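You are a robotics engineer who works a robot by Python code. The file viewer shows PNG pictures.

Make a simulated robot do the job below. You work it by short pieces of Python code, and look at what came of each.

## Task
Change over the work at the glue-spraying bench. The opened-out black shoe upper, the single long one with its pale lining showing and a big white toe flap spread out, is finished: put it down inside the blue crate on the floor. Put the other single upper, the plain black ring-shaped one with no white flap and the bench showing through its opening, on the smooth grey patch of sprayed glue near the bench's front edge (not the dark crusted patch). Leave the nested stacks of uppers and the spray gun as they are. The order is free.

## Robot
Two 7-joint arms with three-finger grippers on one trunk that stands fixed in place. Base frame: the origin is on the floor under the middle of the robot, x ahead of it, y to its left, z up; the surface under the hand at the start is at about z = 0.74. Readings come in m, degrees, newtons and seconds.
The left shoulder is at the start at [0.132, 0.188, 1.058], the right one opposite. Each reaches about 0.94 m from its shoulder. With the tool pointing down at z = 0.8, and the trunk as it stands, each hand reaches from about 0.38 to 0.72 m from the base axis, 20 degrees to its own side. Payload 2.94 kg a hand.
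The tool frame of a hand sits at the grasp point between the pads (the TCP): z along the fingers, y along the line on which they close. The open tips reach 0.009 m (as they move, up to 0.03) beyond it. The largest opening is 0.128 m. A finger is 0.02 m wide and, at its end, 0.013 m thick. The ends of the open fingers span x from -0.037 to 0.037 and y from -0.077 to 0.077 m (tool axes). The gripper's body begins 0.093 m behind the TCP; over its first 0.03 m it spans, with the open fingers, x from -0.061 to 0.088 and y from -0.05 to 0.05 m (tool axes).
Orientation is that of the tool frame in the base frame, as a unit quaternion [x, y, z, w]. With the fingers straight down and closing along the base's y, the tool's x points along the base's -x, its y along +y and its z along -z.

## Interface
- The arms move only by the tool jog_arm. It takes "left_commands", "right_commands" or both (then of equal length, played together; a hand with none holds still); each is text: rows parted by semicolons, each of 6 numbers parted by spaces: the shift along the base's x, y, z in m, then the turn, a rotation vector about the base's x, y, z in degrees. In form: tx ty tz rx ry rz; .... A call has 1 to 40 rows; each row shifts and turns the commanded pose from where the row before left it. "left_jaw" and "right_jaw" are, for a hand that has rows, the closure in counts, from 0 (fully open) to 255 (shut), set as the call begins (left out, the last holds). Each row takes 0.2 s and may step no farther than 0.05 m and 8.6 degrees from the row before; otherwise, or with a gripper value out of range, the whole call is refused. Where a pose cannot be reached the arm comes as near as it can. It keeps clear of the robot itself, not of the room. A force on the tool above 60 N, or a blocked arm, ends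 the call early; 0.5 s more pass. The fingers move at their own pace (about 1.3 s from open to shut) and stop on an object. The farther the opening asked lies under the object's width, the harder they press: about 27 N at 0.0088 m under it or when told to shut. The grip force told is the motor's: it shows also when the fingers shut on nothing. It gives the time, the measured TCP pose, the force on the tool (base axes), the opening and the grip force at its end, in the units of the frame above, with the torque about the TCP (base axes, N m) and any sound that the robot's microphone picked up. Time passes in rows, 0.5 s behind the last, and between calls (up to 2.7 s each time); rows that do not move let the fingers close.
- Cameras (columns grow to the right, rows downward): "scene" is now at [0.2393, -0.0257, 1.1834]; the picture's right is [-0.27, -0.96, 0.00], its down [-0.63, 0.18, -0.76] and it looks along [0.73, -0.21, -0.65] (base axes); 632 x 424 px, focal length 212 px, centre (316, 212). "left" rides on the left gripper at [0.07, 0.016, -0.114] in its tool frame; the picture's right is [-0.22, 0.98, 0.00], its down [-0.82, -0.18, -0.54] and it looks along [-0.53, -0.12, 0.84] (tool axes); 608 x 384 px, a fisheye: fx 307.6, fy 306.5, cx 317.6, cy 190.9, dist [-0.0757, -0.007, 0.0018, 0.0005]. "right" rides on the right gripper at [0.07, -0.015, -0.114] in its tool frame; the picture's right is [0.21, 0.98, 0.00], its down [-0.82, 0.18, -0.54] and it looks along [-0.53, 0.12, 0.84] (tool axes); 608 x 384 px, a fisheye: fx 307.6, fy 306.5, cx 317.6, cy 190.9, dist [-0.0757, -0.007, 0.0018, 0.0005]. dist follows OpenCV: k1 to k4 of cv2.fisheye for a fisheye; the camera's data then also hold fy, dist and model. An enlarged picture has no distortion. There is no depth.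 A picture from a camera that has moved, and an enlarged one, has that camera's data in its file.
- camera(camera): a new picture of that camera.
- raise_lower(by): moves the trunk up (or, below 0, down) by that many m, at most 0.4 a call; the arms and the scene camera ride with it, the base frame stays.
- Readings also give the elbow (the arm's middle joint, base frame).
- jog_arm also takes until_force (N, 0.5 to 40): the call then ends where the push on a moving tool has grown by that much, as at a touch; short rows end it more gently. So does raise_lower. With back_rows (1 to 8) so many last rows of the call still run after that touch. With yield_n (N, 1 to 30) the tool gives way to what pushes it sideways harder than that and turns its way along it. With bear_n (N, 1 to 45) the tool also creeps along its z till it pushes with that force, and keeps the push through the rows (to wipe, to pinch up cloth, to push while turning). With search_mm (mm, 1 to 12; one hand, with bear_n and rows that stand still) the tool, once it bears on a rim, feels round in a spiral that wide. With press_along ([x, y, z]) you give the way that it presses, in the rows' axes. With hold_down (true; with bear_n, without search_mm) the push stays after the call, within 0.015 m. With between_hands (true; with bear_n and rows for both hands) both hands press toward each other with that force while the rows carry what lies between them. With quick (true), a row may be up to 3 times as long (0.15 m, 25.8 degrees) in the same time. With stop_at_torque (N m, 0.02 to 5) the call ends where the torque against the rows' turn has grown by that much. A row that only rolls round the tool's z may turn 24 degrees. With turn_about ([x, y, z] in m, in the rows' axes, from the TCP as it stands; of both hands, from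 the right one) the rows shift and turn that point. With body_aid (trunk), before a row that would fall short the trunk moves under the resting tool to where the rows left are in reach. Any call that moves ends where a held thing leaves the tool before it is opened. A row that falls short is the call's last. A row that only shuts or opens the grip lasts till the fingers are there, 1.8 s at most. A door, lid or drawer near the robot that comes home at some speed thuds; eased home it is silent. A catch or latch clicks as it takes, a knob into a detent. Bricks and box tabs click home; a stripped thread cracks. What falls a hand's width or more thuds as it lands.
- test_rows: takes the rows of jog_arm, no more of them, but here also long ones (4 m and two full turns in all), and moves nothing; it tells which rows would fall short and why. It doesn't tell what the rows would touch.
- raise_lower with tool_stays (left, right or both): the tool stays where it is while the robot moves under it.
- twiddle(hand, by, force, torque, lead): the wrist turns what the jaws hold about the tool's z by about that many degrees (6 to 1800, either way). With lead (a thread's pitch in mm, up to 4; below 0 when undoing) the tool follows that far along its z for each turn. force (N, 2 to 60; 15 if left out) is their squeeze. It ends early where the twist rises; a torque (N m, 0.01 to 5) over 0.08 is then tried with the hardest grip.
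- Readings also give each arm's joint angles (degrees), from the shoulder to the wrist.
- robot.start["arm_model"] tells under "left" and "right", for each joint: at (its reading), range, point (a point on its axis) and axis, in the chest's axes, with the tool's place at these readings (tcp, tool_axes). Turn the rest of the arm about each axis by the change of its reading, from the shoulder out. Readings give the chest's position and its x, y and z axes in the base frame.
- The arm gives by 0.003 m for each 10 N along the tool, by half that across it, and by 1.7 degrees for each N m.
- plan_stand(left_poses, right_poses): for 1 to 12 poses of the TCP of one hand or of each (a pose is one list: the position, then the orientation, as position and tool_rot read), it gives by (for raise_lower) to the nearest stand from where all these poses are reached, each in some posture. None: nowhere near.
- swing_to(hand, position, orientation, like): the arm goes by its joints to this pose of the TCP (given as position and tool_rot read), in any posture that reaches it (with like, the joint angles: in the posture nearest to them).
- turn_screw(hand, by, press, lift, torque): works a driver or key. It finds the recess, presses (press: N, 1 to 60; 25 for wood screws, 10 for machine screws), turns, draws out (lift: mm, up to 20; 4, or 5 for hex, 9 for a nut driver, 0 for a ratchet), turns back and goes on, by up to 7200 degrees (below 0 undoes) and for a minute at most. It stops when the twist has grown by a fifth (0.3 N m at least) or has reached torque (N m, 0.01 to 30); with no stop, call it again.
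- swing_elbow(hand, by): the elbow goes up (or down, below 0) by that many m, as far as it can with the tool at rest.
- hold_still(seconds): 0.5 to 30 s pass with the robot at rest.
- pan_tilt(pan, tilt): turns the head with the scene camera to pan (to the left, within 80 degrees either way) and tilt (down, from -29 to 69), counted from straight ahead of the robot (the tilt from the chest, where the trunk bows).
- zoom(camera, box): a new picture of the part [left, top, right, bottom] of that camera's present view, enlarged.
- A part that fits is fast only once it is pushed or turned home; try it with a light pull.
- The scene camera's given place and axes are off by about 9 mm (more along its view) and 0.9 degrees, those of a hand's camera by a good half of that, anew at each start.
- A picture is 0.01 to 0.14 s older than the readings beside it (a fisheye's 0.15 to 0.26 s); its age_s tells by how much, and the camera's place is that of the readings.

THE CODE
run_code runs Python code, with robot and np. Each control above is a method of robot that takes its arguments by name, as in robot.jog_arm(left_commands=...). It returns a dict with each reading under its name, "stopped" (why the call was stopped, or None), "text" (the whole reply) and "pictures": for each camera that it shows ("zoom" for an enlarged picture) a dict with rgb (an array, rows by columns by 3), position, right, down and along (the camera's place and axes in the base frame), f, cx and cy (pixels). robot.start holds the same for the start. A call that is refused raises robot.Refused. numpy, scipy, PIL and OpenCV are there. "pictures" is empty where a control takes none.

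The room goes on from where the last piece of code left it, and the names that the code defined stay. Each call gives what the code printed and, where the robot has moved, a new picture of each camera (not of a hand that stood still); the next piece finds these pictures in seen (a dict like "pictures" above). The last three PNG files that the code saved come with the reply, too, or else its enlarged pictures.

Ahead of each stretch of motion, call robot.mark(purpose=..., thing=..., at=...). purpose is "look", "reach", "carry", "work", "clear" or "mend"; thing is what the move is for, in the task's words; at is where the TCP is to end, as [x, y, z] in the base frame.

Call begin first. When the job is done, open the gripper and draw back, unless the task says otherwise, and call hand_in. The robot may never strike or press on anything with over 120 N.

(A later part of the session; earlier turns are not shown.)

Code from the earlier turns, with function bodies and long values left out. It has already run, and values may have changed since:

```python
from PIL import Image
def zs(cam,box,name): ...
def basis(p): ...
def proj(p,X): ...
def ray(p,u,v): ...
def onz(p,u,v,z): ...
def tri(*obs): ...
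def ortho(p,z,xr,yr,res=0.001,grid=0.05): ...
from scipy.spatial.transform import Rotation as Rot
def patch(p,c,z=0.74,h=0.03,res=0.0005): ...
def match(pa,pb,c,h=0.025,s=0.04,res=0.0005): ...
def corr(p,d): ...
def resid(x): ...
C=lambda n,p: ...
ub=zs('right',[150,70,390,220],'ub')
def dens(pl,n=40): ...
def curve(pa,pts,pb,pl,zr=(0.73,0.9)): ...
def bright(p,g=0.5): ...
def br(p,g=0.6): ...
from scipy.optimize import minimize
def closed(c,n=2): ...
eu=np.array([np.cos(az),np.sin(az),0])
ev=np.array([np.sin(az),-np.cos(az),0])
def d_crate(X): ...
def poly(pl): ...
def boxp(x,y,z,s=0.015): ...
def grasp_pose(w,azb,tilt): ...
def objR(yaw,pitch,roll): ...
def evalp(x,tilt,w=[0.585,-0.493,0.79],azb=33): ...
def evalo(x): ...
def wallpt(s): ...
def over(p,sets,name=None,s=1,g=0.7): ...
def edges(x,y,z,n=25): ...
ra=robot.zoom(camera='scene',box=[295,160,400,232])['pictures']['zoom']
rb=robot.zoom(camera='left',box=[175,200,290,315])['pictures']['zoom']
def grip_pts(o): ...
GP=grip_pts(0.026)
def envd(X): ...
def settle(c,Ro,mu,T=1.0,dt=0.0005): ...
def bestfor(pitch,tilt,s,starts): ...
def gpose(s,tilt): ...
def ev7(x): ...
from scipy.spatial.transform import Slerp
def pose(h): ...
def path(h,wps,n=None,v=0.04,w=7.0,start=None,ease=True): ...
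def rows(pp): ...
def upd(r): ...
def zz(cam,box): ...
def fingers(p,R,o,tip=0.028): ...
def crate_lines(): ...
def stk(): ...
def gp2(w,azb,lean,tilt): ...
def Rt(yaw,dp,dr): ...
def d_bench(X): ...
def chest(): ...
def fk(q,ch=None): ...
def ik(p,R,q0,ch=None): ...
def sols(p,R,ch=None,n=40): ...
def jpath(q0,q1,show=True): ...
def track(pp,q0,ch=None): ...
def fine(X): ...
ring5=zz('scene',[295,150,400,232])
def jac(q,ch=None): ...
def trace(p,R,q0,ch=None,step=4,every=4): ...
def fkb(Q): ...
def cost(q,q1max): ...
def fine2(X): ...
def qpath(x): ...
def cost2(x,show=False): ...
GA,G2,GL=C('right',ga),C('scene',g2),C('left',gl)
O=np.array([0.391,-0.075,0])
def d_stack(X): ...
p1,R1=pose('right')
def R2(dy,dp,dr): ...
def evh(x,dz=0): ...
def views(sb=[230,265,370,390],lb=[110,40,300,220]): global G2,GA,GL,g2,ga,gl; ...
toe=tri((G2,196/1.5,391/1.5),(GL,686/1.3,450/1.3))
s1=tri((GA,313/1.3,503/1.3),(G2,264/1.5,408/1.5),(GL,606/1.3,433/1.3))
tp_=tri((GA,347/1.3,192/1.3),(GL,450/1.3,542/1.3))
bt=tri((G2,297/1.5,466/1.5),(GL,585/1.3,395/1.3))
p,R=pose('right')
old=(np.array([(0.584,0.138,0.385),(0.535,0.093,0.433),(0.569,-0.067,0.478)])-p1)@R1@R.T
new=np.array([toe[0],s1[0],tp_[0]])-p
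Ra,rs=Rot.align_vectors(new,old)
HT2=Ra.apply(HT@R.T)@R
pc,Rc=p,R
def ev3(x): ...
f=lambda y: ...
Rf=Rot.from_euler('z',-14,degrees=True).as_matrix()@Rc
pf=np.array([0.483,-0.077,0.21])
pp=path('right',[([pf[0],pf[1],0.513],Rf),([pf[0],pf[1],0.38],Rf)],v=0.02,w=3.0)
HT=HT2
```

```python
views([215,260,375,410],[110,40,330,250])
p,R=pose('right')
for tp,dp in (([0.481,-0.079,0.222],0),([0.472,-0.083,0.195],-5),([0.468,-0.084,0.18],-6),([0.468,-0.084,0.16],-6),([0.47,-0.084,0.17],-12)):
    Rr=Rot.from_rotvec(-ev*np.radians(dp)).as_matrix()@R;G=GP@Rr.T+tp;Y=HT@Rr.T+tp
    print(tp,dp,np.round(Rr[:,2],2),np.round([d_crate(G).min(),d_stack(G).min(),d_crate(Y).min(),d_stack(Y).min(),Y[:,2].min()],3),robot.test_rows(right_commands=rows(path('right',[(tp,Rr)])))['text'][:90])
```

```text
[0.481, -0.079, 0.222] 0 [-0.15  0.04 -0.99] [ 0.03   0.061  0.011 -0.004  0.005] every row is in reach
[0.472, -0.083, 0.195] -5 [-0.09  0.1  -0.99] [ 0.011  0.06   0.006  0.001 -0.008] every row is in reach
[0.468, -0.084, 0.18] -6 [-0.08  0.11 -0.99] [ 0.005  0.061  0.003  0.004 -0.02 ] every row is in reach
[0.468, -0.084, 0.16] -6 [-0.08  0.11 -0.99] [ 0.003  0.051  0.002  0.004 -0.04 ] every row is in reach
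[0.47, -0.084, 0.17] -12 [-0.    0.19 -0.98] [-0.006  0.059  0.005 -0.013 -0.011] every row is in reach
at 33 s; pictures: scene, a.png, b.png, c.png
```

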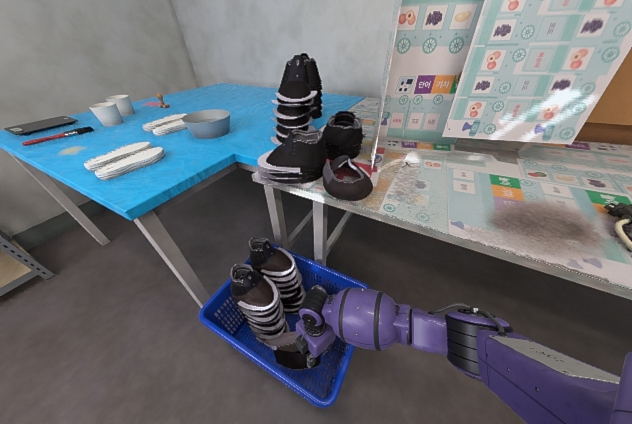

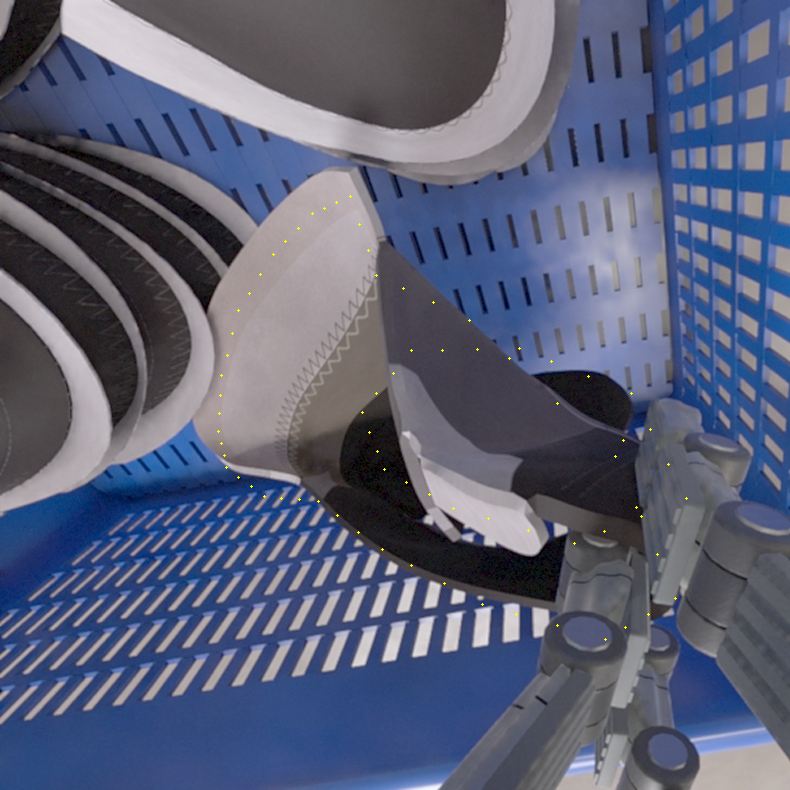

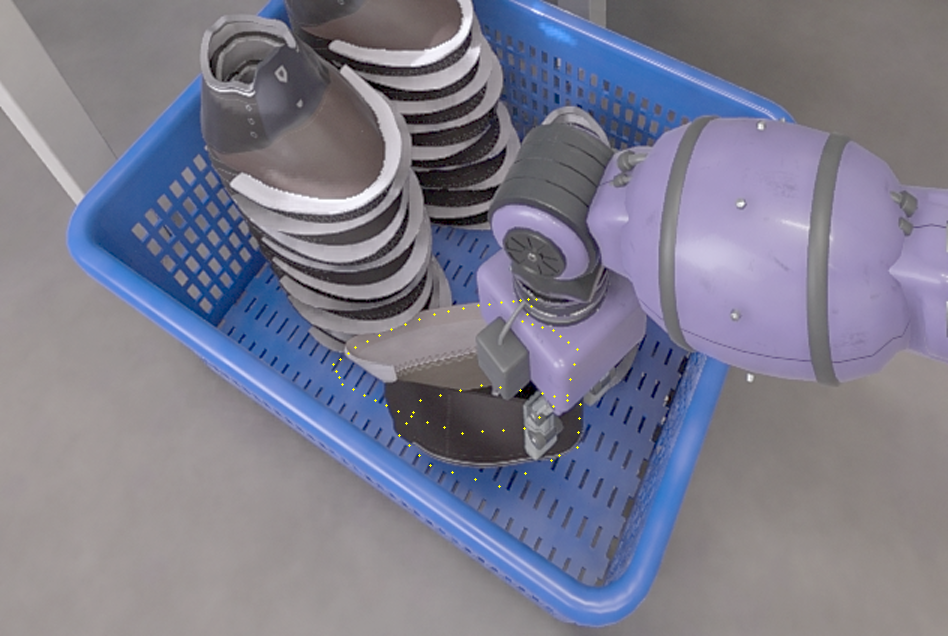

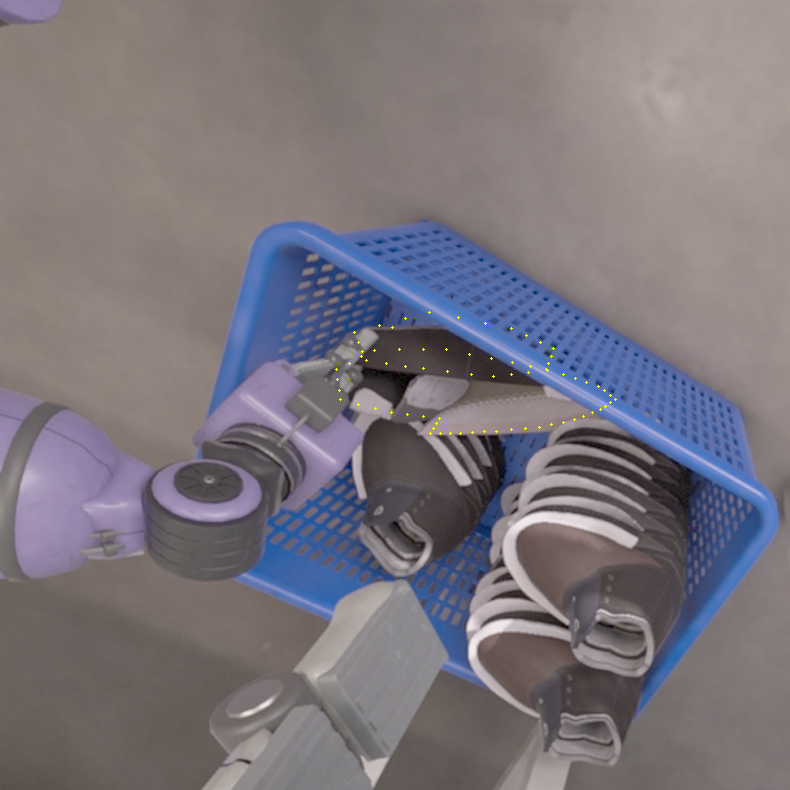

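```python
p,R=pose('right');Rr=(Rot.from_euler('z',3,degrees=True)*Rot.from_rotvec(-ev*np.radians(2))).as_matrix()@R
tp=np.array([0.470,-0.083,0.19]);G=GP@Rr.T+tp;print(d_crate(G).min(),d_stack(G).min())
robot.mark(purpose='carry',thing='opened-out black shoe upper with the white toe flap',at=tp.tolist())
r=upd(robot.jog_arm(right_commands=rows(path('right',[([0.474,-0.079,0.26],Rr),(tp,Rr)],v=0.02)),until_force=5))
views([215,260,375,410],[110,40,330,250])
```

```text
0.01869508330381306 0.061986433102078874
clock: 37.8
left_position: [0.4204, 0.3291, 0.891]
left_tool_rot: [0.0, 1.0, 0.0, 0.001]
left_contact_force: [0.1, 1.1, 0.1]
left_moment: [0.01, 0.01, -0.02]
left_opening: 0.128
left_gripper_force: 0.1
left_joint angles: [93.0, 130.4, -34.3, 130.6, -55.8, 88.0, -142.6]
left_elbow: [0.1378, 0.5149, 1.1238]
right_position: [0.4714, -0.0827, 0.1878]
right_tool_rot: [0.85, -0.519, -0.075, 0.041]
right_contact_force: [-0.4, -1.1, 0.9]
right_moment: [-0.05, -0.01, 0.01]
right_opening: 0.0001
right_gripper_force: 9.0
right_joint angles: [64.6, 26.4, -54.9, 57.3, 44.9, -63.7, -74.3]
right_elbow: [0.3143, -0.2691, 0.6226]
right joints allow a turn about the tool's z of: [300.0, -110.0]
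trunk travel left (down, up): [-0.163, 0.384]
chest position: [0.1082, -0.0004, 0.9598]
chest axes: [[0.7461, 0.0, -0.6659], [0.0, 1.0, 0.0], [0.6659, 0.0, 0.7461]]
head pan, tilt: [-15.8, 40.6]
at 38 s; pictures: scene, right, a.png, b.png, c.png
```

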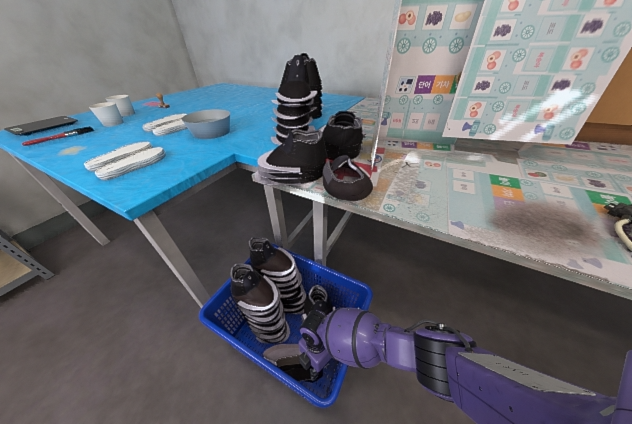

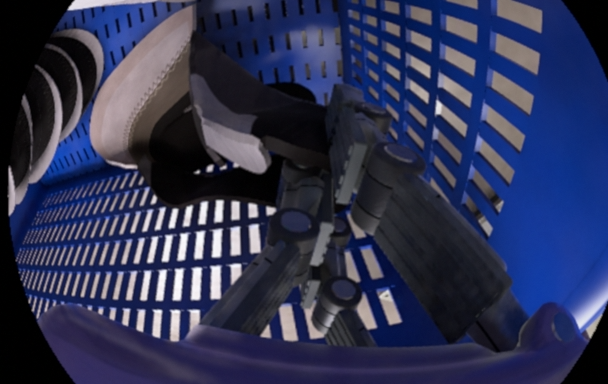

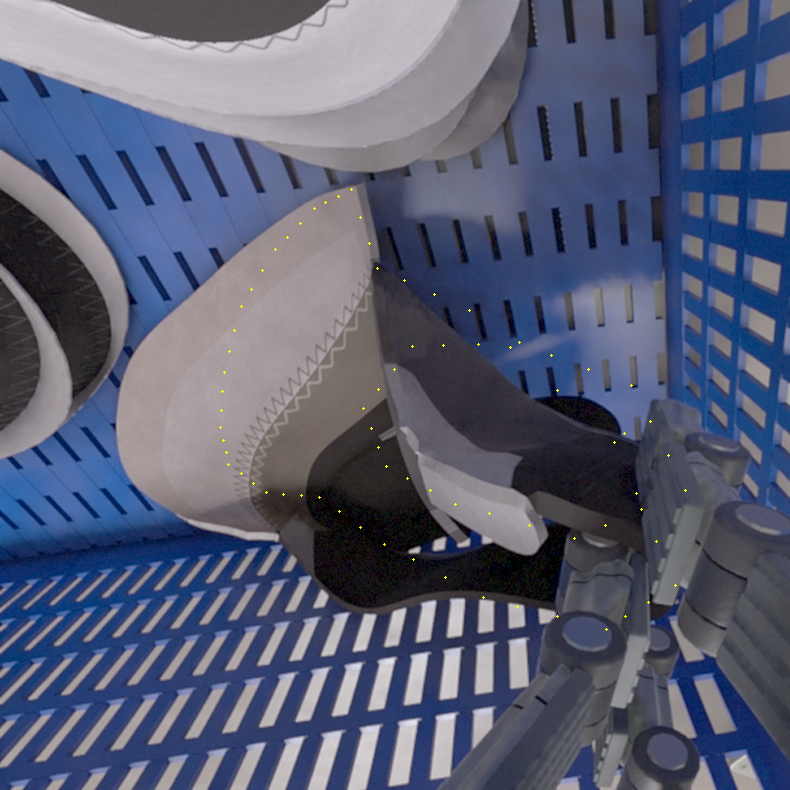

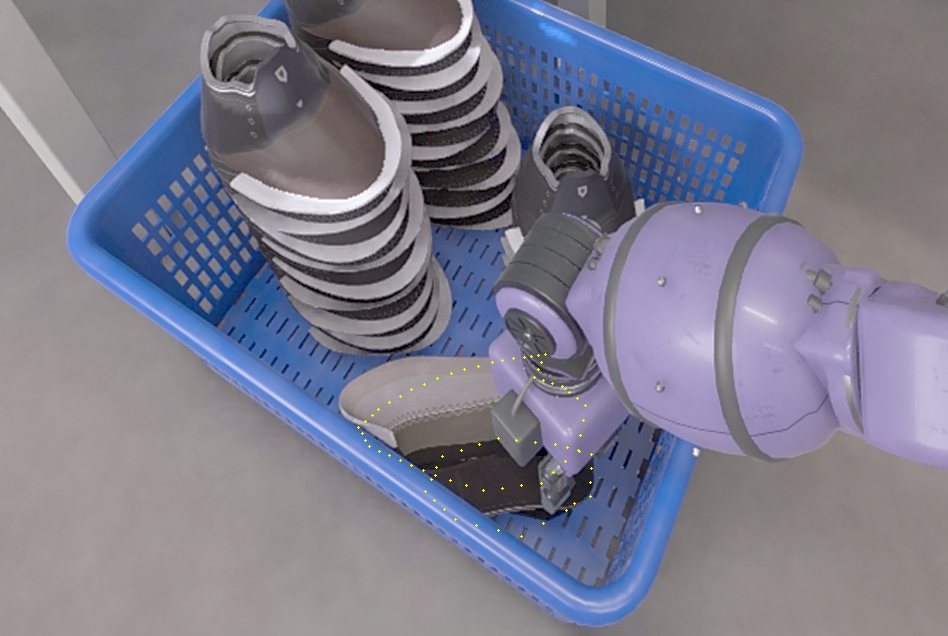

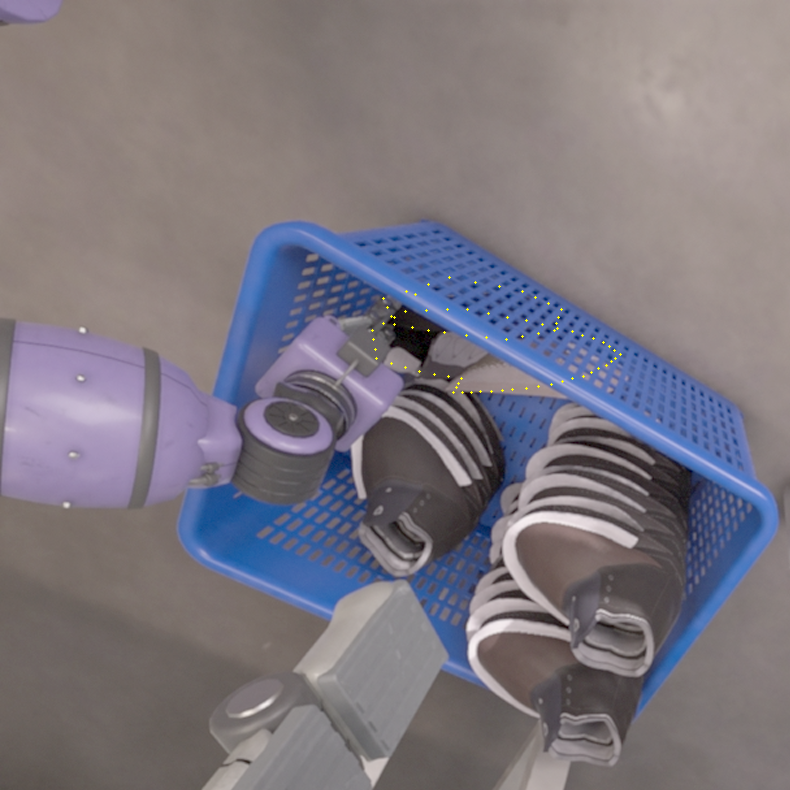

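```python
p,R=pose('right');tp=np.array([0.471,-0.082,0.15]);G=GP@R.T+tp
pp=path('right',[(tp,R)],n=3);t_=robot.test_rows(right_commands=rows(pp));print(d_crate(G).min(),d_stack(G).min(),t_['text'])
if t_['text'].startswith('every') and d_crate(G).min()>0.012:
    robot.mark(purpose='carry',thing='opened-out black shoe upper with the white toe flap',at=tp.tolist())
    r=upd(robot.jog_arm(right_commands=rows(pp),until_force=4))
    views([215,260,375,410],[110,40,330,250])
```

```text
0.017013932981798232 0.03295420865819405 every row is in reach
clock: 39.8
left_position: [0.4204, 0.3291, 0.891]
left_tool_rot: [0.0, 1.0, 0.0, 0.001]
left_contact_force: [-0.1, -0.2, 0.0]
left_moment: [0.03, -0.01, 0.01]
left_opening: 0.128
left_gripper_force: 0.0
left_joint angles: [93.0, 130.4, -34.3, 130.6, -55.8, 88.0, -142.6]
left_elbow: [0.1378, 0.5149, 1.1238]
right_position: [0.4716, -0.0803, 0.1496]
right_tool_rot: [0.85, -0.52, -0.075, 0.04]
right_contact_force: [0.2, -0.4, -0.6]
right_moment: [0.04, -0.02, 0.01]
right_opening: 0.0001
right_gripper_force: 8.8
right_joint angles: [66.5, 20.1, -54.7, 42.0, 46.4, -56.7, -80.8]
right_elbow: [0.3165, -0.2244, 0.6191]
right joints allow a turn about the tool's z of: [280.0, -100.0]
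trunk travel left (down, up): [-0.163, 0.384]
chest position: [0.1082, -0.0004, 0.9598]
chest axes: [[0.7461, -0.0001, -0.6659], [0.0, 1.0, -0.0001], [0.6659, 0.0, 0.7461]]
head pan, tilt: [-15.8, 40.6]
at 40 s; pictures: scene, right, a.png, b.png, c.png
```

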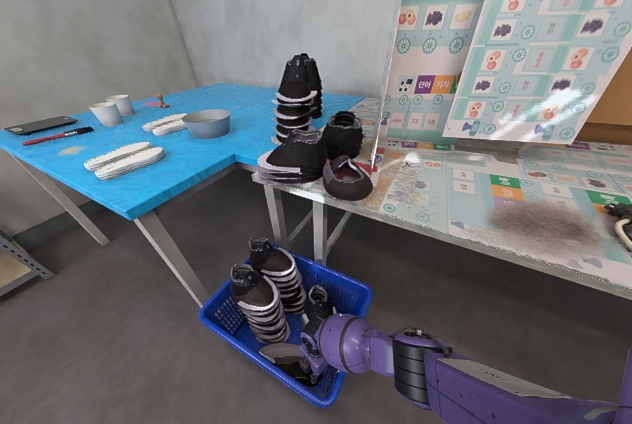

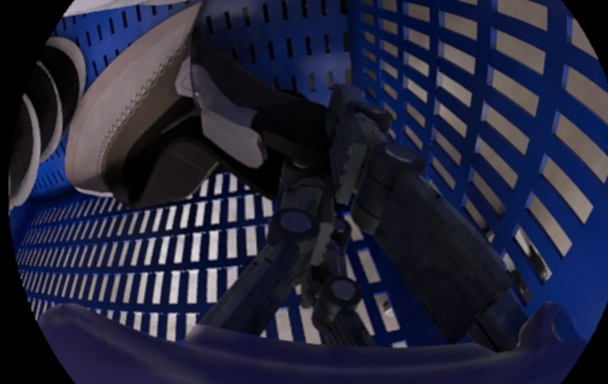

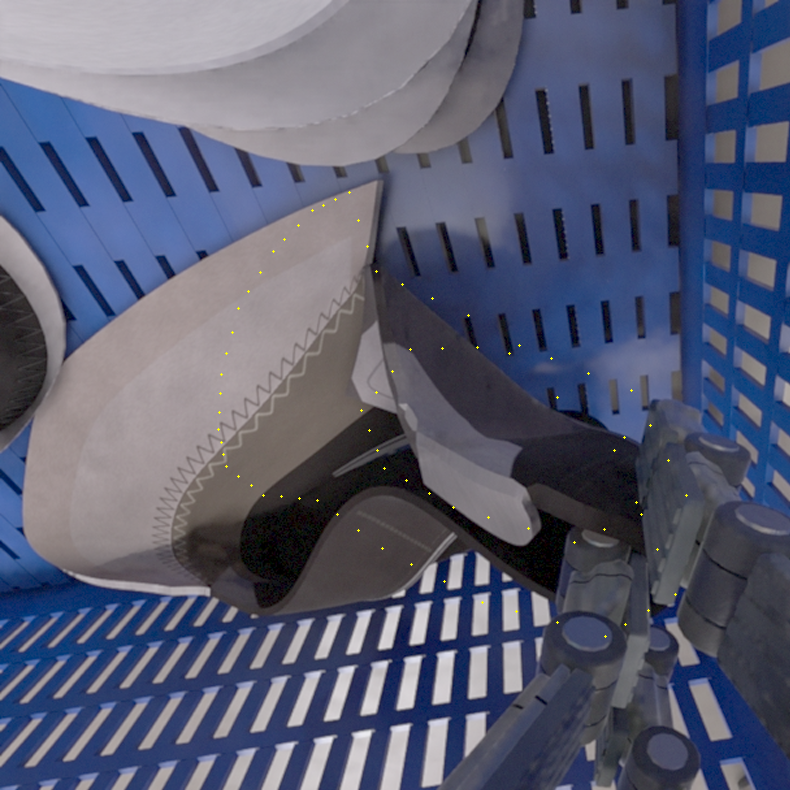

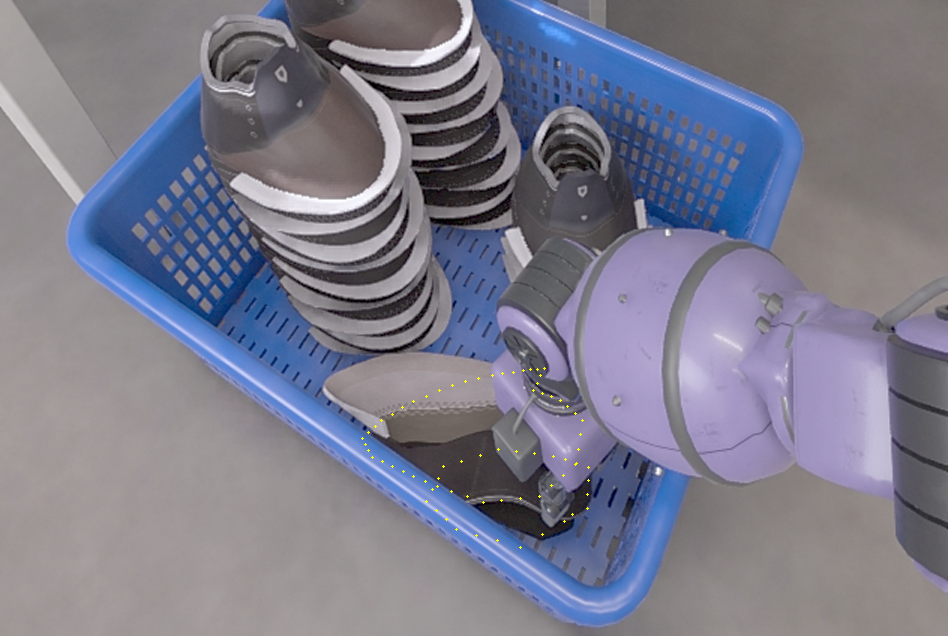

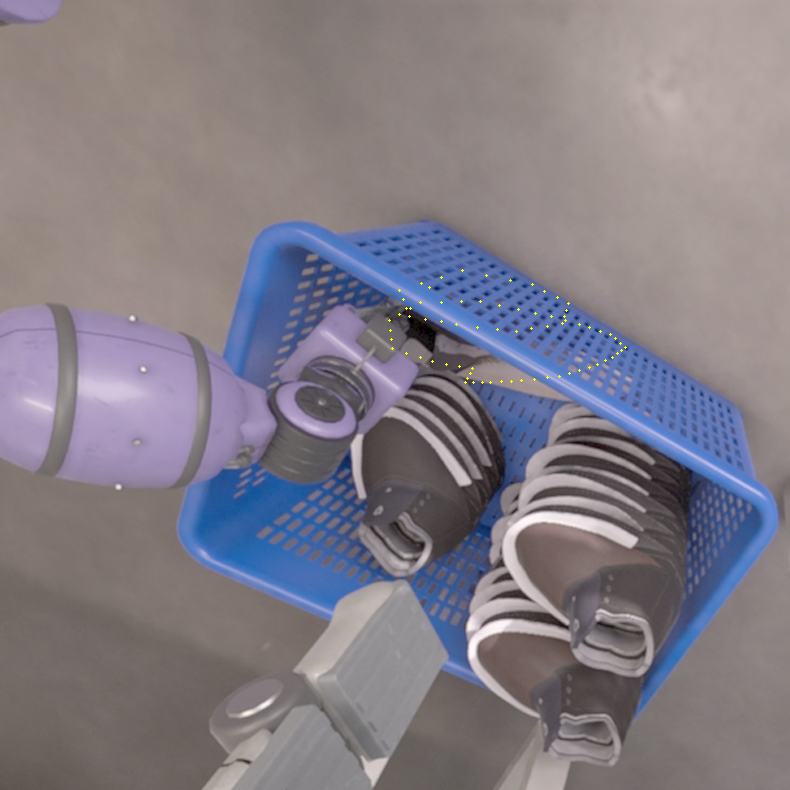

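```python
p,R=pose('right');tp=np.array([0.482,-0.079,0.33])
robot.mark(purpose='clear',thing='opened-out black shoe upper with the white toe flap',at=tp.tolist())
r=robot.jog_arm(right_commands='0 0 0 0 0 0',right_jaw=195);print(r['stopped'],r['right_opening'],[l for l in r['text'].split('\n') if 'sound' in l or 'heard' in l])
r=upd(robot.jog_arm(right_commands=rows(path('right',[([0.476,-0.08,0.21],R),(tp,R)],v=0.028))))
ga=zz('right',[100,0,400,270]);over(ga,[],'a',1.3,.5)
g2=zz('scene',[215,260,375,410]);over(g2,[],'b',1.5,.5);
```

```text
None 0.0301 []
clock: 42.9
left_position: [0.4204, 0.3291, 0.891]
left_tool_rot: [0.0, 1.0, -0.001, 0.001]
left_contact_force: [0.7, 0.6, -0.1]
left_moment: [-0.02, -0.02, 0.0]
left_opening: 0.128
left_gripper_force: 0.1
left_joint angles: [93.1, 130.4, -34.3, 130.6, -55.8, 88.1, -142.7]
left_elbow: [0.137, 0.5108, 1.1223]
right_position: [0.4799, -0.0809, 0.3321]
right_tool_rot: [0.85, -0.519, -0.075, 0.04]
right_contact_force: [0.2, 0.6, -0.2]
right_moment: [-0.02, 0.0, 0.04]
right_opening: 0.0301
right_gripper_force: 0.0
right_joint angles: [64.7, 39.2, -51.2, 89.3, 47.9, -83.0, -62.1]
right_elbow: [0.3269, -0.3423, 0.6604]
right joints allow a turn about the tool's z of: [290.0, -120.0]
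trunk travel left (down, up): [-0.163, 0.384]
chest position: [0.1083, -0.0004, 0.9595]
chest axes: [[0.746, 0.0, -0.666], [0.0, 1.0, 0.0], [0.666, 0.0, 0.746]]
head pan, tilt: [-15.8, 40.6]
at 43 s; pictures: scene, right, a.png, b.png
```

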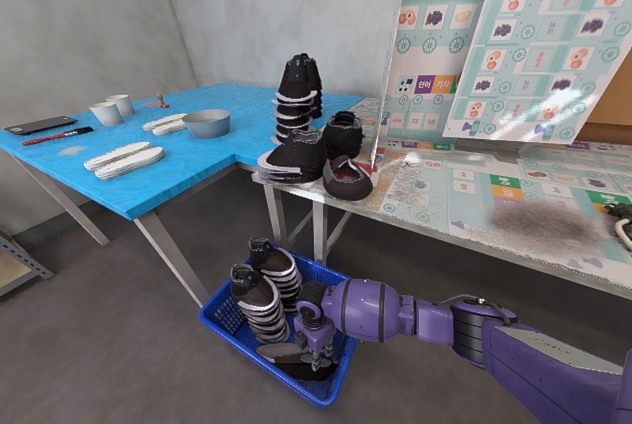

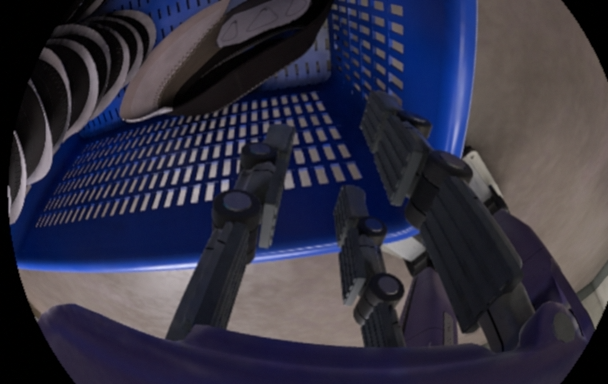

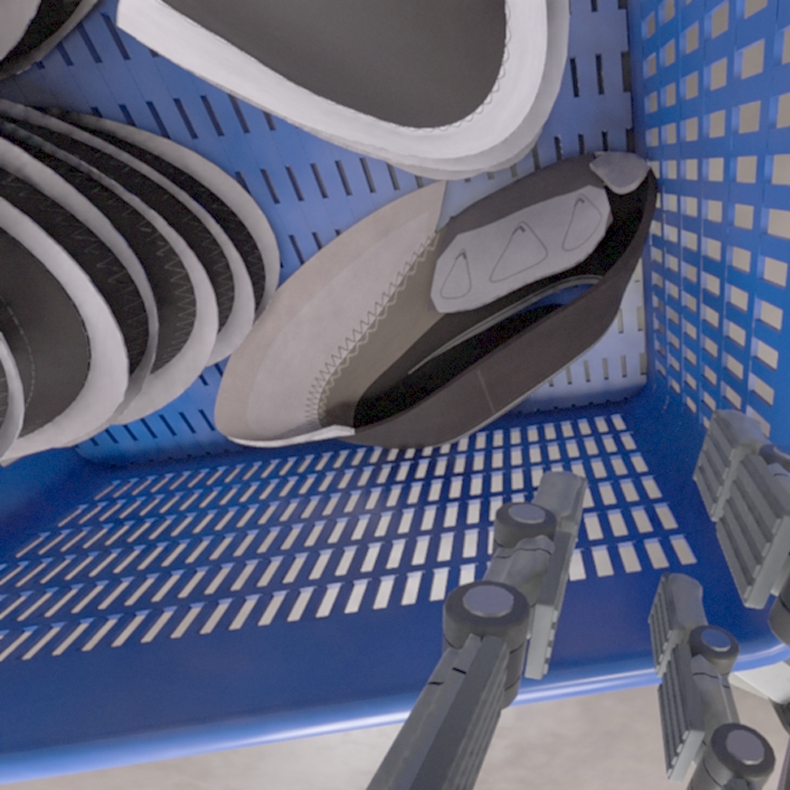

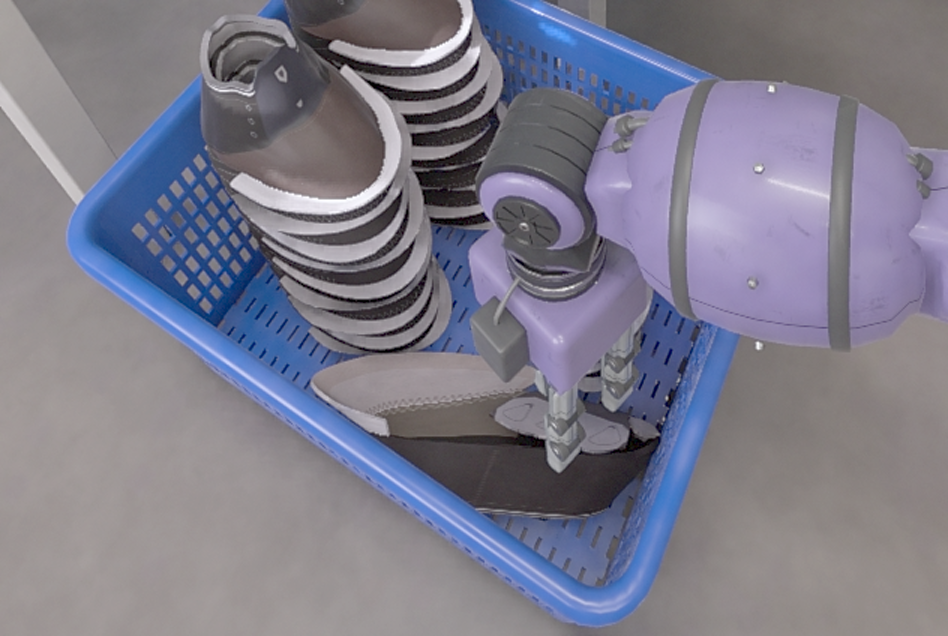

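```python
ring6=zz('scene',[305,140,395,208]);R6=C('scene',ring6);R5=C('scene',ring5);RB=C('left',rb);RA=C('scene',ra)
over(ring6,[],'a',1.5,.5);over(ring5,[],'b',1.5,.5)
ZT=0.735
print('base rb',[np.round(onz(RB,u/1.5,v/1.5,ZT),3).tolist()[:2] for u,v in [(207,310),(240,210),(290,145),(350,107),(420,99),(520,122),(620,165),(700,225),(750,305),(766,390),(750,490)]])
print('base ra',[np.round(onz(RA,u/1.5,v/1.5,ZT),3).tolist()[:2] for u,v in [(232,420),(260,470),(320,515),(390,540),(460,546),(530,528),(585,485),(610,430)]])
colb=np.array([(420,636),(412,570),(370,520),(315,455),(275,380),(280,335),(320,315),(365,298),(400,270),(432,262),(490,275),(560,295),(605,325),(640,390),(665,470),(680,550),(680,600)])/1.5
cola=np.array([(437,207),(442,250),(470,280),(510,315),(533,350),(530,375),(500,390),(465,403),(440,418),(415,420),(370,413),(325,402),(300,375),(275,320),(262,270),(260,235)])/1.5
curve(RB,colb.round(1).tolist(),RA,cola,zr=(0.76,0.83))
o=np.hstack([ortho(C('right',ub),ZT,(0.3,0.6),(-0.8,-0.4),0.0006),ortho(C('scene',zz('scene',[450,170,632,290])),ZT,(0.3,0.6),(-0.8,-0.4),0.0006)]);Image.fromarray(o).save('c.png')
```

```text
base rb [[0.701, -0.32], [0.673, -0.297], [0.657, -0.277], [0.649, -0.258], [0.651, -0.242], [0.662, -0.221], [0.68, -0.203], [0.702, -0.19], [0.73, -0.186], [0.759, -0.191], [0.794, -0.207]]
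base ra [[0.738, -0.187], [0.709, -0.188], [0.68, -0.2], [0.661, -0.218], [0.651, -0.24], [0.652, -0.265], [0.666, -0.293], [0.691, -0.314]]
(280.0, 424.0) [([0.773, -0.278, 0.786], np.float64(0.0001))]
(274.7, 380.0) [([0.749, -0.27, 0.787], np.float64(0.0001))]
(246.7, 346.7) [([0.706, -0.254, 0.811], np.float64(0.0001))]
(210.0, 303.3) [([0.684, -0.257, 0.812], np.float64(0.0001))]
(183.3, 253.3) [([0.684, -0.275, 0.786], np.float64(0.0001))]
(186.7, 223.3) [([0.673, -0.27, 0.784], np.float64(0.0001))]
(213.3, 210.0) [([0.67, -0.259, 0.784], np.float64(0.0001))]
(243.3, 198.7) [([0.668, -0.247, 0.783], np.float64(0.0001))]
(266.7, 180.0) [([0.657, -0.233, 0.789], np.float64(0.0001))]
(288.0, 174.7) [([0.656, -0.225, 0.79], np.float64(0.0001))]
(326.7, 183.3) [([0.664, -0.216, 0.787], np.float64(0.0001))]
(373.3, 196.7) [([0.67, -0.202, 0.79], np.float64(0.0001)), ([0.642, -0.182, 0.824], np.float64(0.0008))]
(403.3, 216.7) [([0.703, -0.209, 0.765], np.float64(0.0004)), ([0.69, -0.201, 0.78], np.float64(0.0005)), ([0.675, -0.192, 0.797], np.float64(0.0006)), ([0.662, -0.185, 0.812], np.float64(0.0007))]
(426.7, 260.0) [([0.715, -0.202, 0.775], np.float64(0.0001))]
(443.3, 313.3) [([0.731, -0.2, 0.785], np.float64(0.0001))]
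(453.3, 366.7) [([0.755, -0.204, 0.788], np.float64(0.0002))]
(453.3, 400.0) [([0.766, -0.207, 0.793], np.float64(0.0002))]
at 43 s; pictures: a.png, b.png, c.png
```

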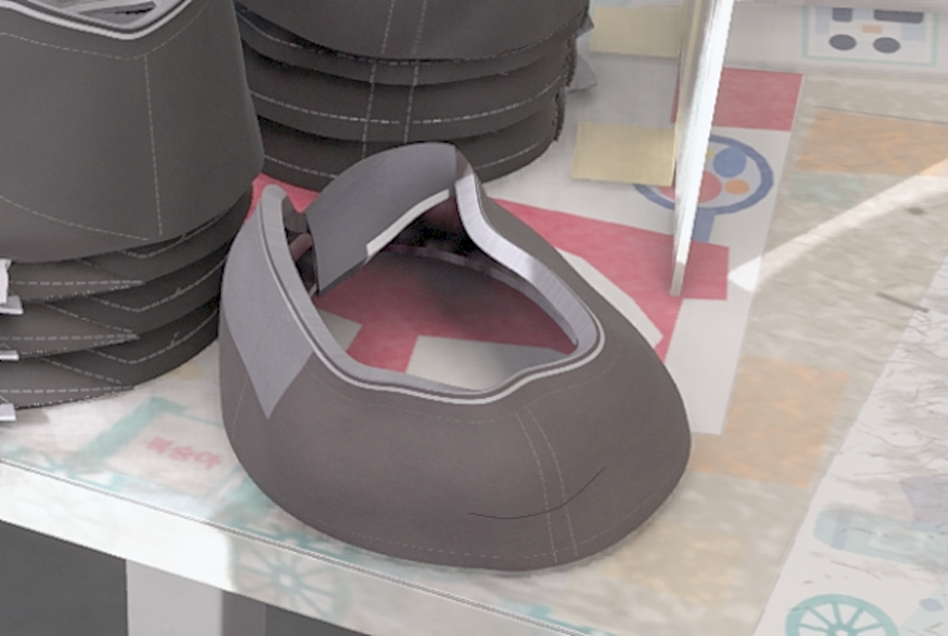

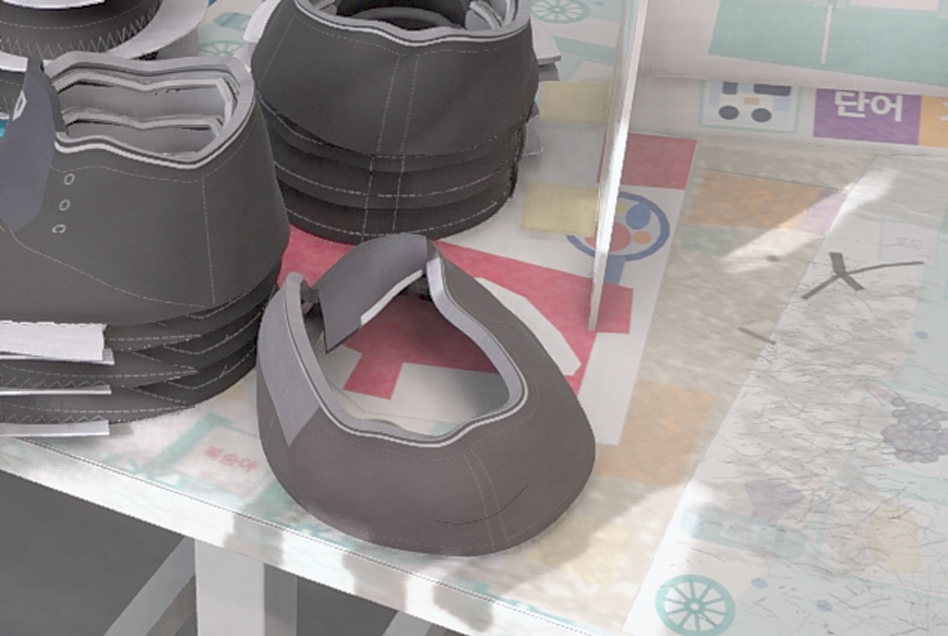

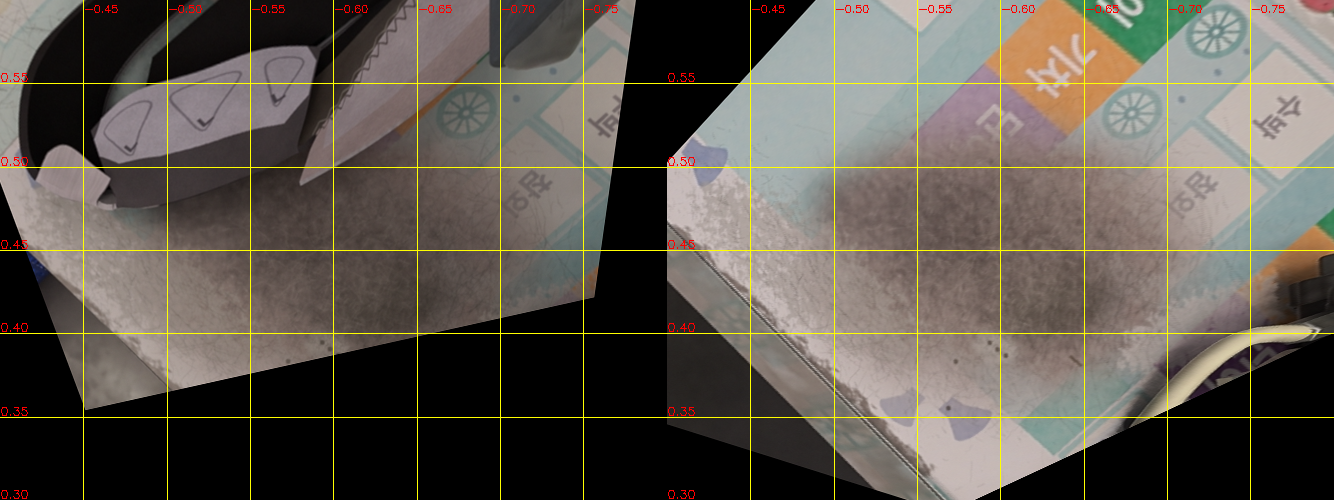

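```python
def chg(x,z,pit):
    return np.array([x,0,z]),Rot.from_euler('y',pit,degrees=True).as_matrix()
Rz=lambda a:Rot.from_euler('z',a,degrees=True).as_matrix()
pg2,Rg2=gp2([0.663,-0.238,0.778],180,-6,0)
print(np.round(Rg2,2))
key=[([0.50,-0.13,0.75],Rg2),([0.58,-0.19,0.87],Rg2),(pg2+[0,0,0.09],Rg2),(pg2,Rg2),(pg2+[-0.03,0,0.10],Rg2),([0.5,-0.40,0.88],Rz(-25)@Rg2),([0.418,-0.535,0.86],Rz(-50)@Rg2),([0.418,-0.535,0.78],Rz(-50)@Rg2),([0.40,-0.5,0.92],Rz(-50)@Rg2)]
for ch in ((0.083,1.054,37),(0.055,1.155,31),(0.035,1.21,26),(0.02,1.26,20)):
    print(ch);q=np.array([75,60,-40,120,85,-100,-50.])
    for p,R in key:
        q,e=ik(np.array(p),R,q,chg(*ch));print('  ',np.round(p,2),np.round(q).astype(int),round(e,2),np.round(fk(q,chg(*ch))[2][3],2))
print(robot.plan_stand(right_poses=[[*p,*Rot.from_matrix(R).as_quat()] for p,R in key])['text'])
```

```text
[[-0.   -0.99 -0.1 ]
 [-1.    0.    0.  ]
 [ 0.    0.1  -0.99]]
(0.083, 1.054, 37)
   [ 0.5  -0.13  0.75] [  80   60  -39  119   79 -107  -20] 0.0 [ 0.38 -0.42  0.91]
   [ 0.58 -0.19  0.87] [  85   65  -26  108   86 -115  -34] 2.44 [ 0.38 -0.44  0.96]
   [ 0.66 -0.24  0.87] [  85   62  -22   92   75 -115  -50] 4.16 [ 0.39 -0.43  0.95]
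   [ 0.66 -0.24  0.78] [  85   55  -27   84   68 -114  -55] 0.0 [ 0.4  -0.4   0.92]
   [ 0.63 -0.24  0.88] [  85   66  -23   97   81 -115  -46] 3.4 [ 0.38 -0.44  0.96]
   [ 0.5  -0.4   0.88] [  49   85   10  107   93 -115  -33] 0.0 [ 0.24 -0.54  0.99]
   [ 0.42 -0.54  0.86] [  11   79   47  102   88 -115  -31] 0.0 [ 0.12 -0.56  0.98]
   [ 0.42 -0.54  0.78] [  11   74   38  103   81 -107  -34] 0.0 [ 0.1  -0.55  0.94]
   [ 0.4  -0.5   0.92] [   0   85   59  107   99 -115  -24] 0.0 [ 0.11 -0.56  1.03]
(0.055, 1.155, 31)
   [ 0.5  -0.13  0.75] [ 70  54 -47 108  68 -97 -28] 0.0 [ 0.34 -0.41  0.98]
   [ 0.58 -0.19  0.87] [  81   60  -40   98   79 -106  -40] 0.0 [ 0.37 -0.42  1.05]
   [ 0.66 -0.24  0.87] [  85   54  -37   76   71 -107  -57] 0.0 [ 0.39 -0.39  1.05]
   [ 0.66 -0.24  0.78] [ 80  51 -40  71  67 -98 -60] 0.0 [ 0.38 -0.38  1.01]
   [ 0.63 -0.24  0.88] [  82   58  -35   84   74 -108  -53] 0.0 [ 0.38 -0.41  1.05]
   [ 0.5  -0.4   0.88] [  45   80   -6  103   84 -103  -37] 0.0 [ 0.21 -0.53  1.07]
   [ 0.42 -0.54  0.86] [  15   73   27   98   79 -105  -35] 0.0 [ 0.1  -0.55  1.04]
   [ 0.42 -0.54  0.78] [ 16  68  20  95  72 -98 -38] 0.0 [ 0.1  -0.54  1.  ]
   [ 0.4  -0.5   0.92] [  13   74   35  107   84 -113  -27] 0.0 [ 0.1  -0.55  1.05]
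(0.035, 1.21, 26)
   [ 0.5  -0.13  0.75] [ 65  49 -52  99  64 -91 -33] 0.0 [ 0.32 -0.4   1.02]
   [ 0.58 -0.19  0.87] [  75   55  -45   91   75 -100  -44] 0.0 [ 0.35 -0.41  1.09]
   [ 0.66 -0.24  0.87] [ 83  51 -47  67  73 -97 -61] 0.0 [ 0.38 -0.37  1.1 ]
   [ 0.66 -0.24  0.78] [ 79  46 -49  59  69 -89 -65] 0.0 [ 0.38 -0.35  1.07]
   [ 0.63 -0.24  0.88] [ 80  55 -45  77  75 -99 -56] 0.0 [ 0.36 -0.4   1.1 ]
   [ 0.5  -0.4   0.88] [ 55  85 -36  98  89 -85 -39] 0.0 [ 0.21 -0.53  1.17]
   [ 0.42 -0.54  0.86] [ 39 105 -44  94 109 -61 -38] 0.0 [ 0.14 -0.55  1.27]
   [ 0.42 -0.54  0.78] [ 39  96 -47  89 102 -58 -37] 0.0 [ 0.16 -0.55  1.21]
   [ 0.4  -0.5   0.92] [ 43 116 -46 105 114 -61 -34] 0.0 [ 0.13 -0.53  1.33]
(0.02, 1.26, 20)
   [ 0.5  -0.13  0.75] [ 60  44 -56  89  62 -85 -38] 0.0 [ 0.31 -0.38  1.06]
   [ 0.58 -0.19  0.87] [ 70  51 -49  84  72 -94 -48] 0.0 [ 0.34 -0.39  1.12]
   [ 0.66 -0.24  0.87] [ 77  45 -51  57  72 -91 -66] 0.0 [ 0.37 -0.35  1.14]
   [ 0.66 -0.24  0.78] [ 75  38 -53  44  69 -82 -72] 0.0 [ 0.37 -0.31  1.11]
   [ 0.63 -0.24  0.88] [ 74  50 -50  69  73 -93 -60] 0.0 [ 0.35 -0.38  1.14]
   [ 0.5  -0.4   0.88] [ 51  78 -41  92  84 -83 -41] 0.0 [ 0.21 -0.52  1.19]
   [ 0.42 -0.54  0.86] [ 32  93 -39  88  99 -66 -37] 0.0 [ 0.13 -0.55  1.25]
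   [ 0.42 -0.54  0.78] [ 33  84 -42  81  93 -62 -38] 0.0 [ 0.15 -0.55  1.19]
   [ 0.4  -0.5   0.92] [ 32 103 -39 101 104 -64 -31] 0.0 [ 0.12 -0.55  1.32]
by: 0.0
at 43 s; pictures: scene
```

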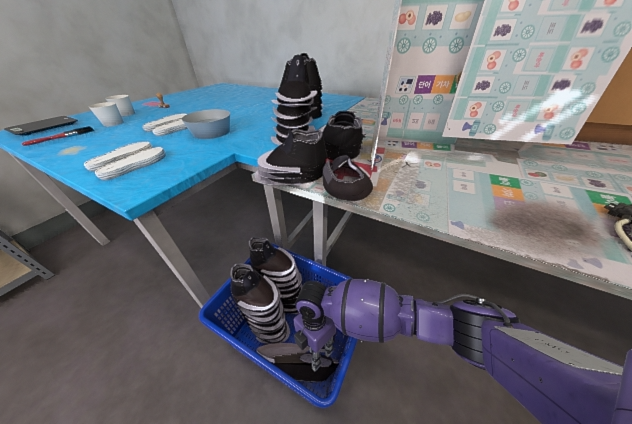

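```python
pre2=pg2-0.075*Rg2[:,2]
robot.mark(purpose='reach',thing='plain black ring-shaped upper',at=pre2.tolist())
r=upd(robot.raise_lower(by=0.23))
p,R=pose('right');Rm=Slerp([0,1],Rot.from_matrix([R,Rg2]))
W=[([0.505,-0.11,0.76],Rm(0.5).as_matrix()),([0.575,-0.17,0.855],Rm(0.8).as_matrix()),(pre2,Rg2)]
pp=path('right',W,v=0.04);print(len(pp[0]),robot.test_rows(right_commands=rows(pp))['text'],np.round([fine2(GP@R.T+p) for p,R in zip(pp[0],pp[1].as_matrix())],3))
full=path('right',W+key[3:],n=40,ease=False);print(robot.test_rows(right_commands=rows(full))['text'])
```

```text
clock: 46.2
left_position: [0.4203, 0.3293, 1.1203]
left_tool_rot: [0.0, 1.0, -0.001, 0.0]
left_contact_force: [-0.3, -0.2, -0.2]
left_moment: [-0.01, -0.01, 0.01]
left_opening: 0.128
left_gripper_force: 0.0
left_joint angles: [70.9, 113.8, -21.3, 122.6, -62.3, 95.3, -138.4]
left_elbow: [0.154, 0.5314, 1.3123]
right_position: [0.4806, -0.0803, 0.5607]
right_tool_rot: [0.85, -0.52, -0.075, 0.04]
right_contact_force: [-0.2, -0.2, -0.4]
right_moment: [0.0, -0.02, 0.0]
right_opening: 0.0301
right_gripper_force: 0.1
right_joint angles: [58.5, 33.0, -52.1, 78.8, 50.4, -81.7, -67.9]
right_elbow: [0.2996, -0.3175, 0.9015]
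trunk travel left (down, up): [-0.393, 0.154]
chest position: [0.0578, 0.0007, 1.1852]
chest axes: [[0.8719, 0.0, -0.4897], [0.0, 1.0, 0.0], [0.4897, 0.0, 0.8719]]
head pan, tilt: [-15.8, 40.6]
15 every row is in reach [0.096 0.096 0.095 0.096 0.094 0.092 0.093 0.104 0.114 0.092 0.069 0.04
 0.023 0.022 0.021]
every row is in reach
at 46 s; pictures: scene, right, left
```

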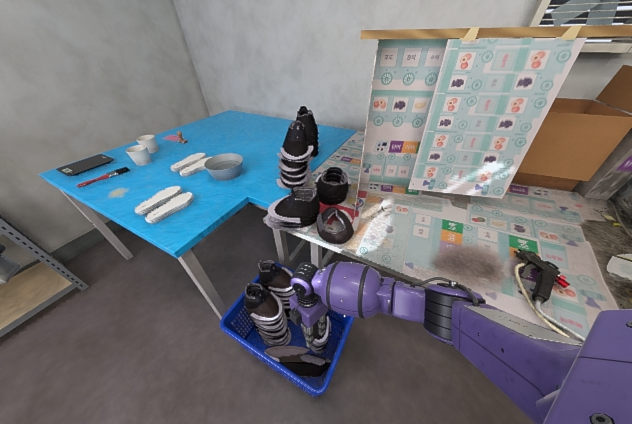

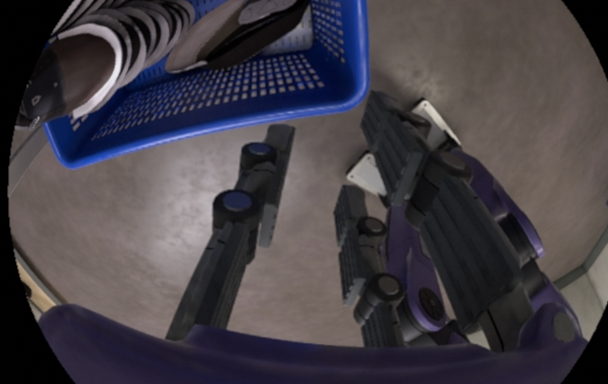

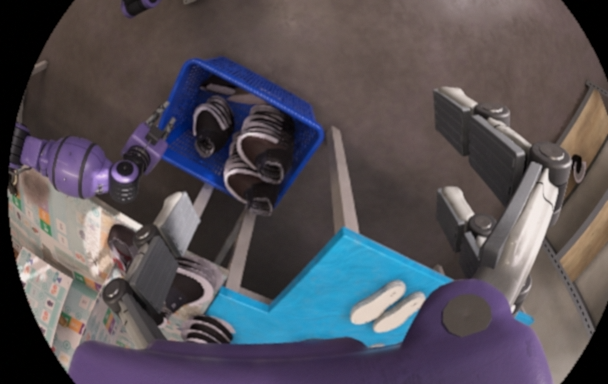

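```python
ref_bench=zz('scene',[255,95,420,255]);ref_crate=zz('scene',[205,250,370,405]);ref_gun=zz('scene',[420,220,600,340])
r=upd(robot.jog_arm(right_commands=rows(pp),right_jaw=175))
k1=zz('right',[170,20,440,260]);over(C('right',k1),[(fingers(pg2,Rg2,0.04),(255,0,0)),(pg2,(0,255,0))],'a',1.5,.5)
k2=zz('scene',[285,170,385,255]);over(C('scene',k2),[(fingers(pg2,Rg2,0.04),(255,0,0)),(fingers(*pose('right'),0.04),(255,255,0))],'b',1.5,.5);
```

```text
clock: 49.5
left_position: [0.4204, 0.3304, 1.1217]
left_tool_rot: [0.0, 1.0, 0.0, 0.001]
left_contact_force: [0.1, -1.0, 0.3]
left_moment: [-0.03, -0.01, -0.01]
left_opening: 0.128
left_gripper_force: 0.1
left_joint angles: [70.9, 113.8, -21.3, 122.6, -62.2, 95.4, -138.3]
left_elbow: [0.154, 0.5314, 1.3123]
right_position: [0.6702, -0.2375, 0.8531]
right_tool_rot: [0.707, -0.706, -0.039, 0.036]
right_contact_force: [-0.1, 0.4, -0.2]
right_moment: [-0.03, 0.04, 0.01]
right_opening: 0.04
right_gripper_force: 0.0
right_joint angles: [85.0, 55.1, -46.5, 72.9, 75.1, -98.0, -57.9]
right_elbow: [0.3947, -0.3916, 1.0823]
right joints allow a turn about the tool's z of: [240.0, -110.0]
trunk travel left (down, up): [-0.393, 0.154]
chest position: [0.0578, 0.0007, 1.185]
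chest axes: [[0.8718, 0.0, -0.4899], [0.0, 1.0, 0.0], [0.4899, 0.0, 0.8718]]
head pan, tilt: [-15.8, 40.6]
at 49 s; pictures: scene, right, a.png, b.png
```

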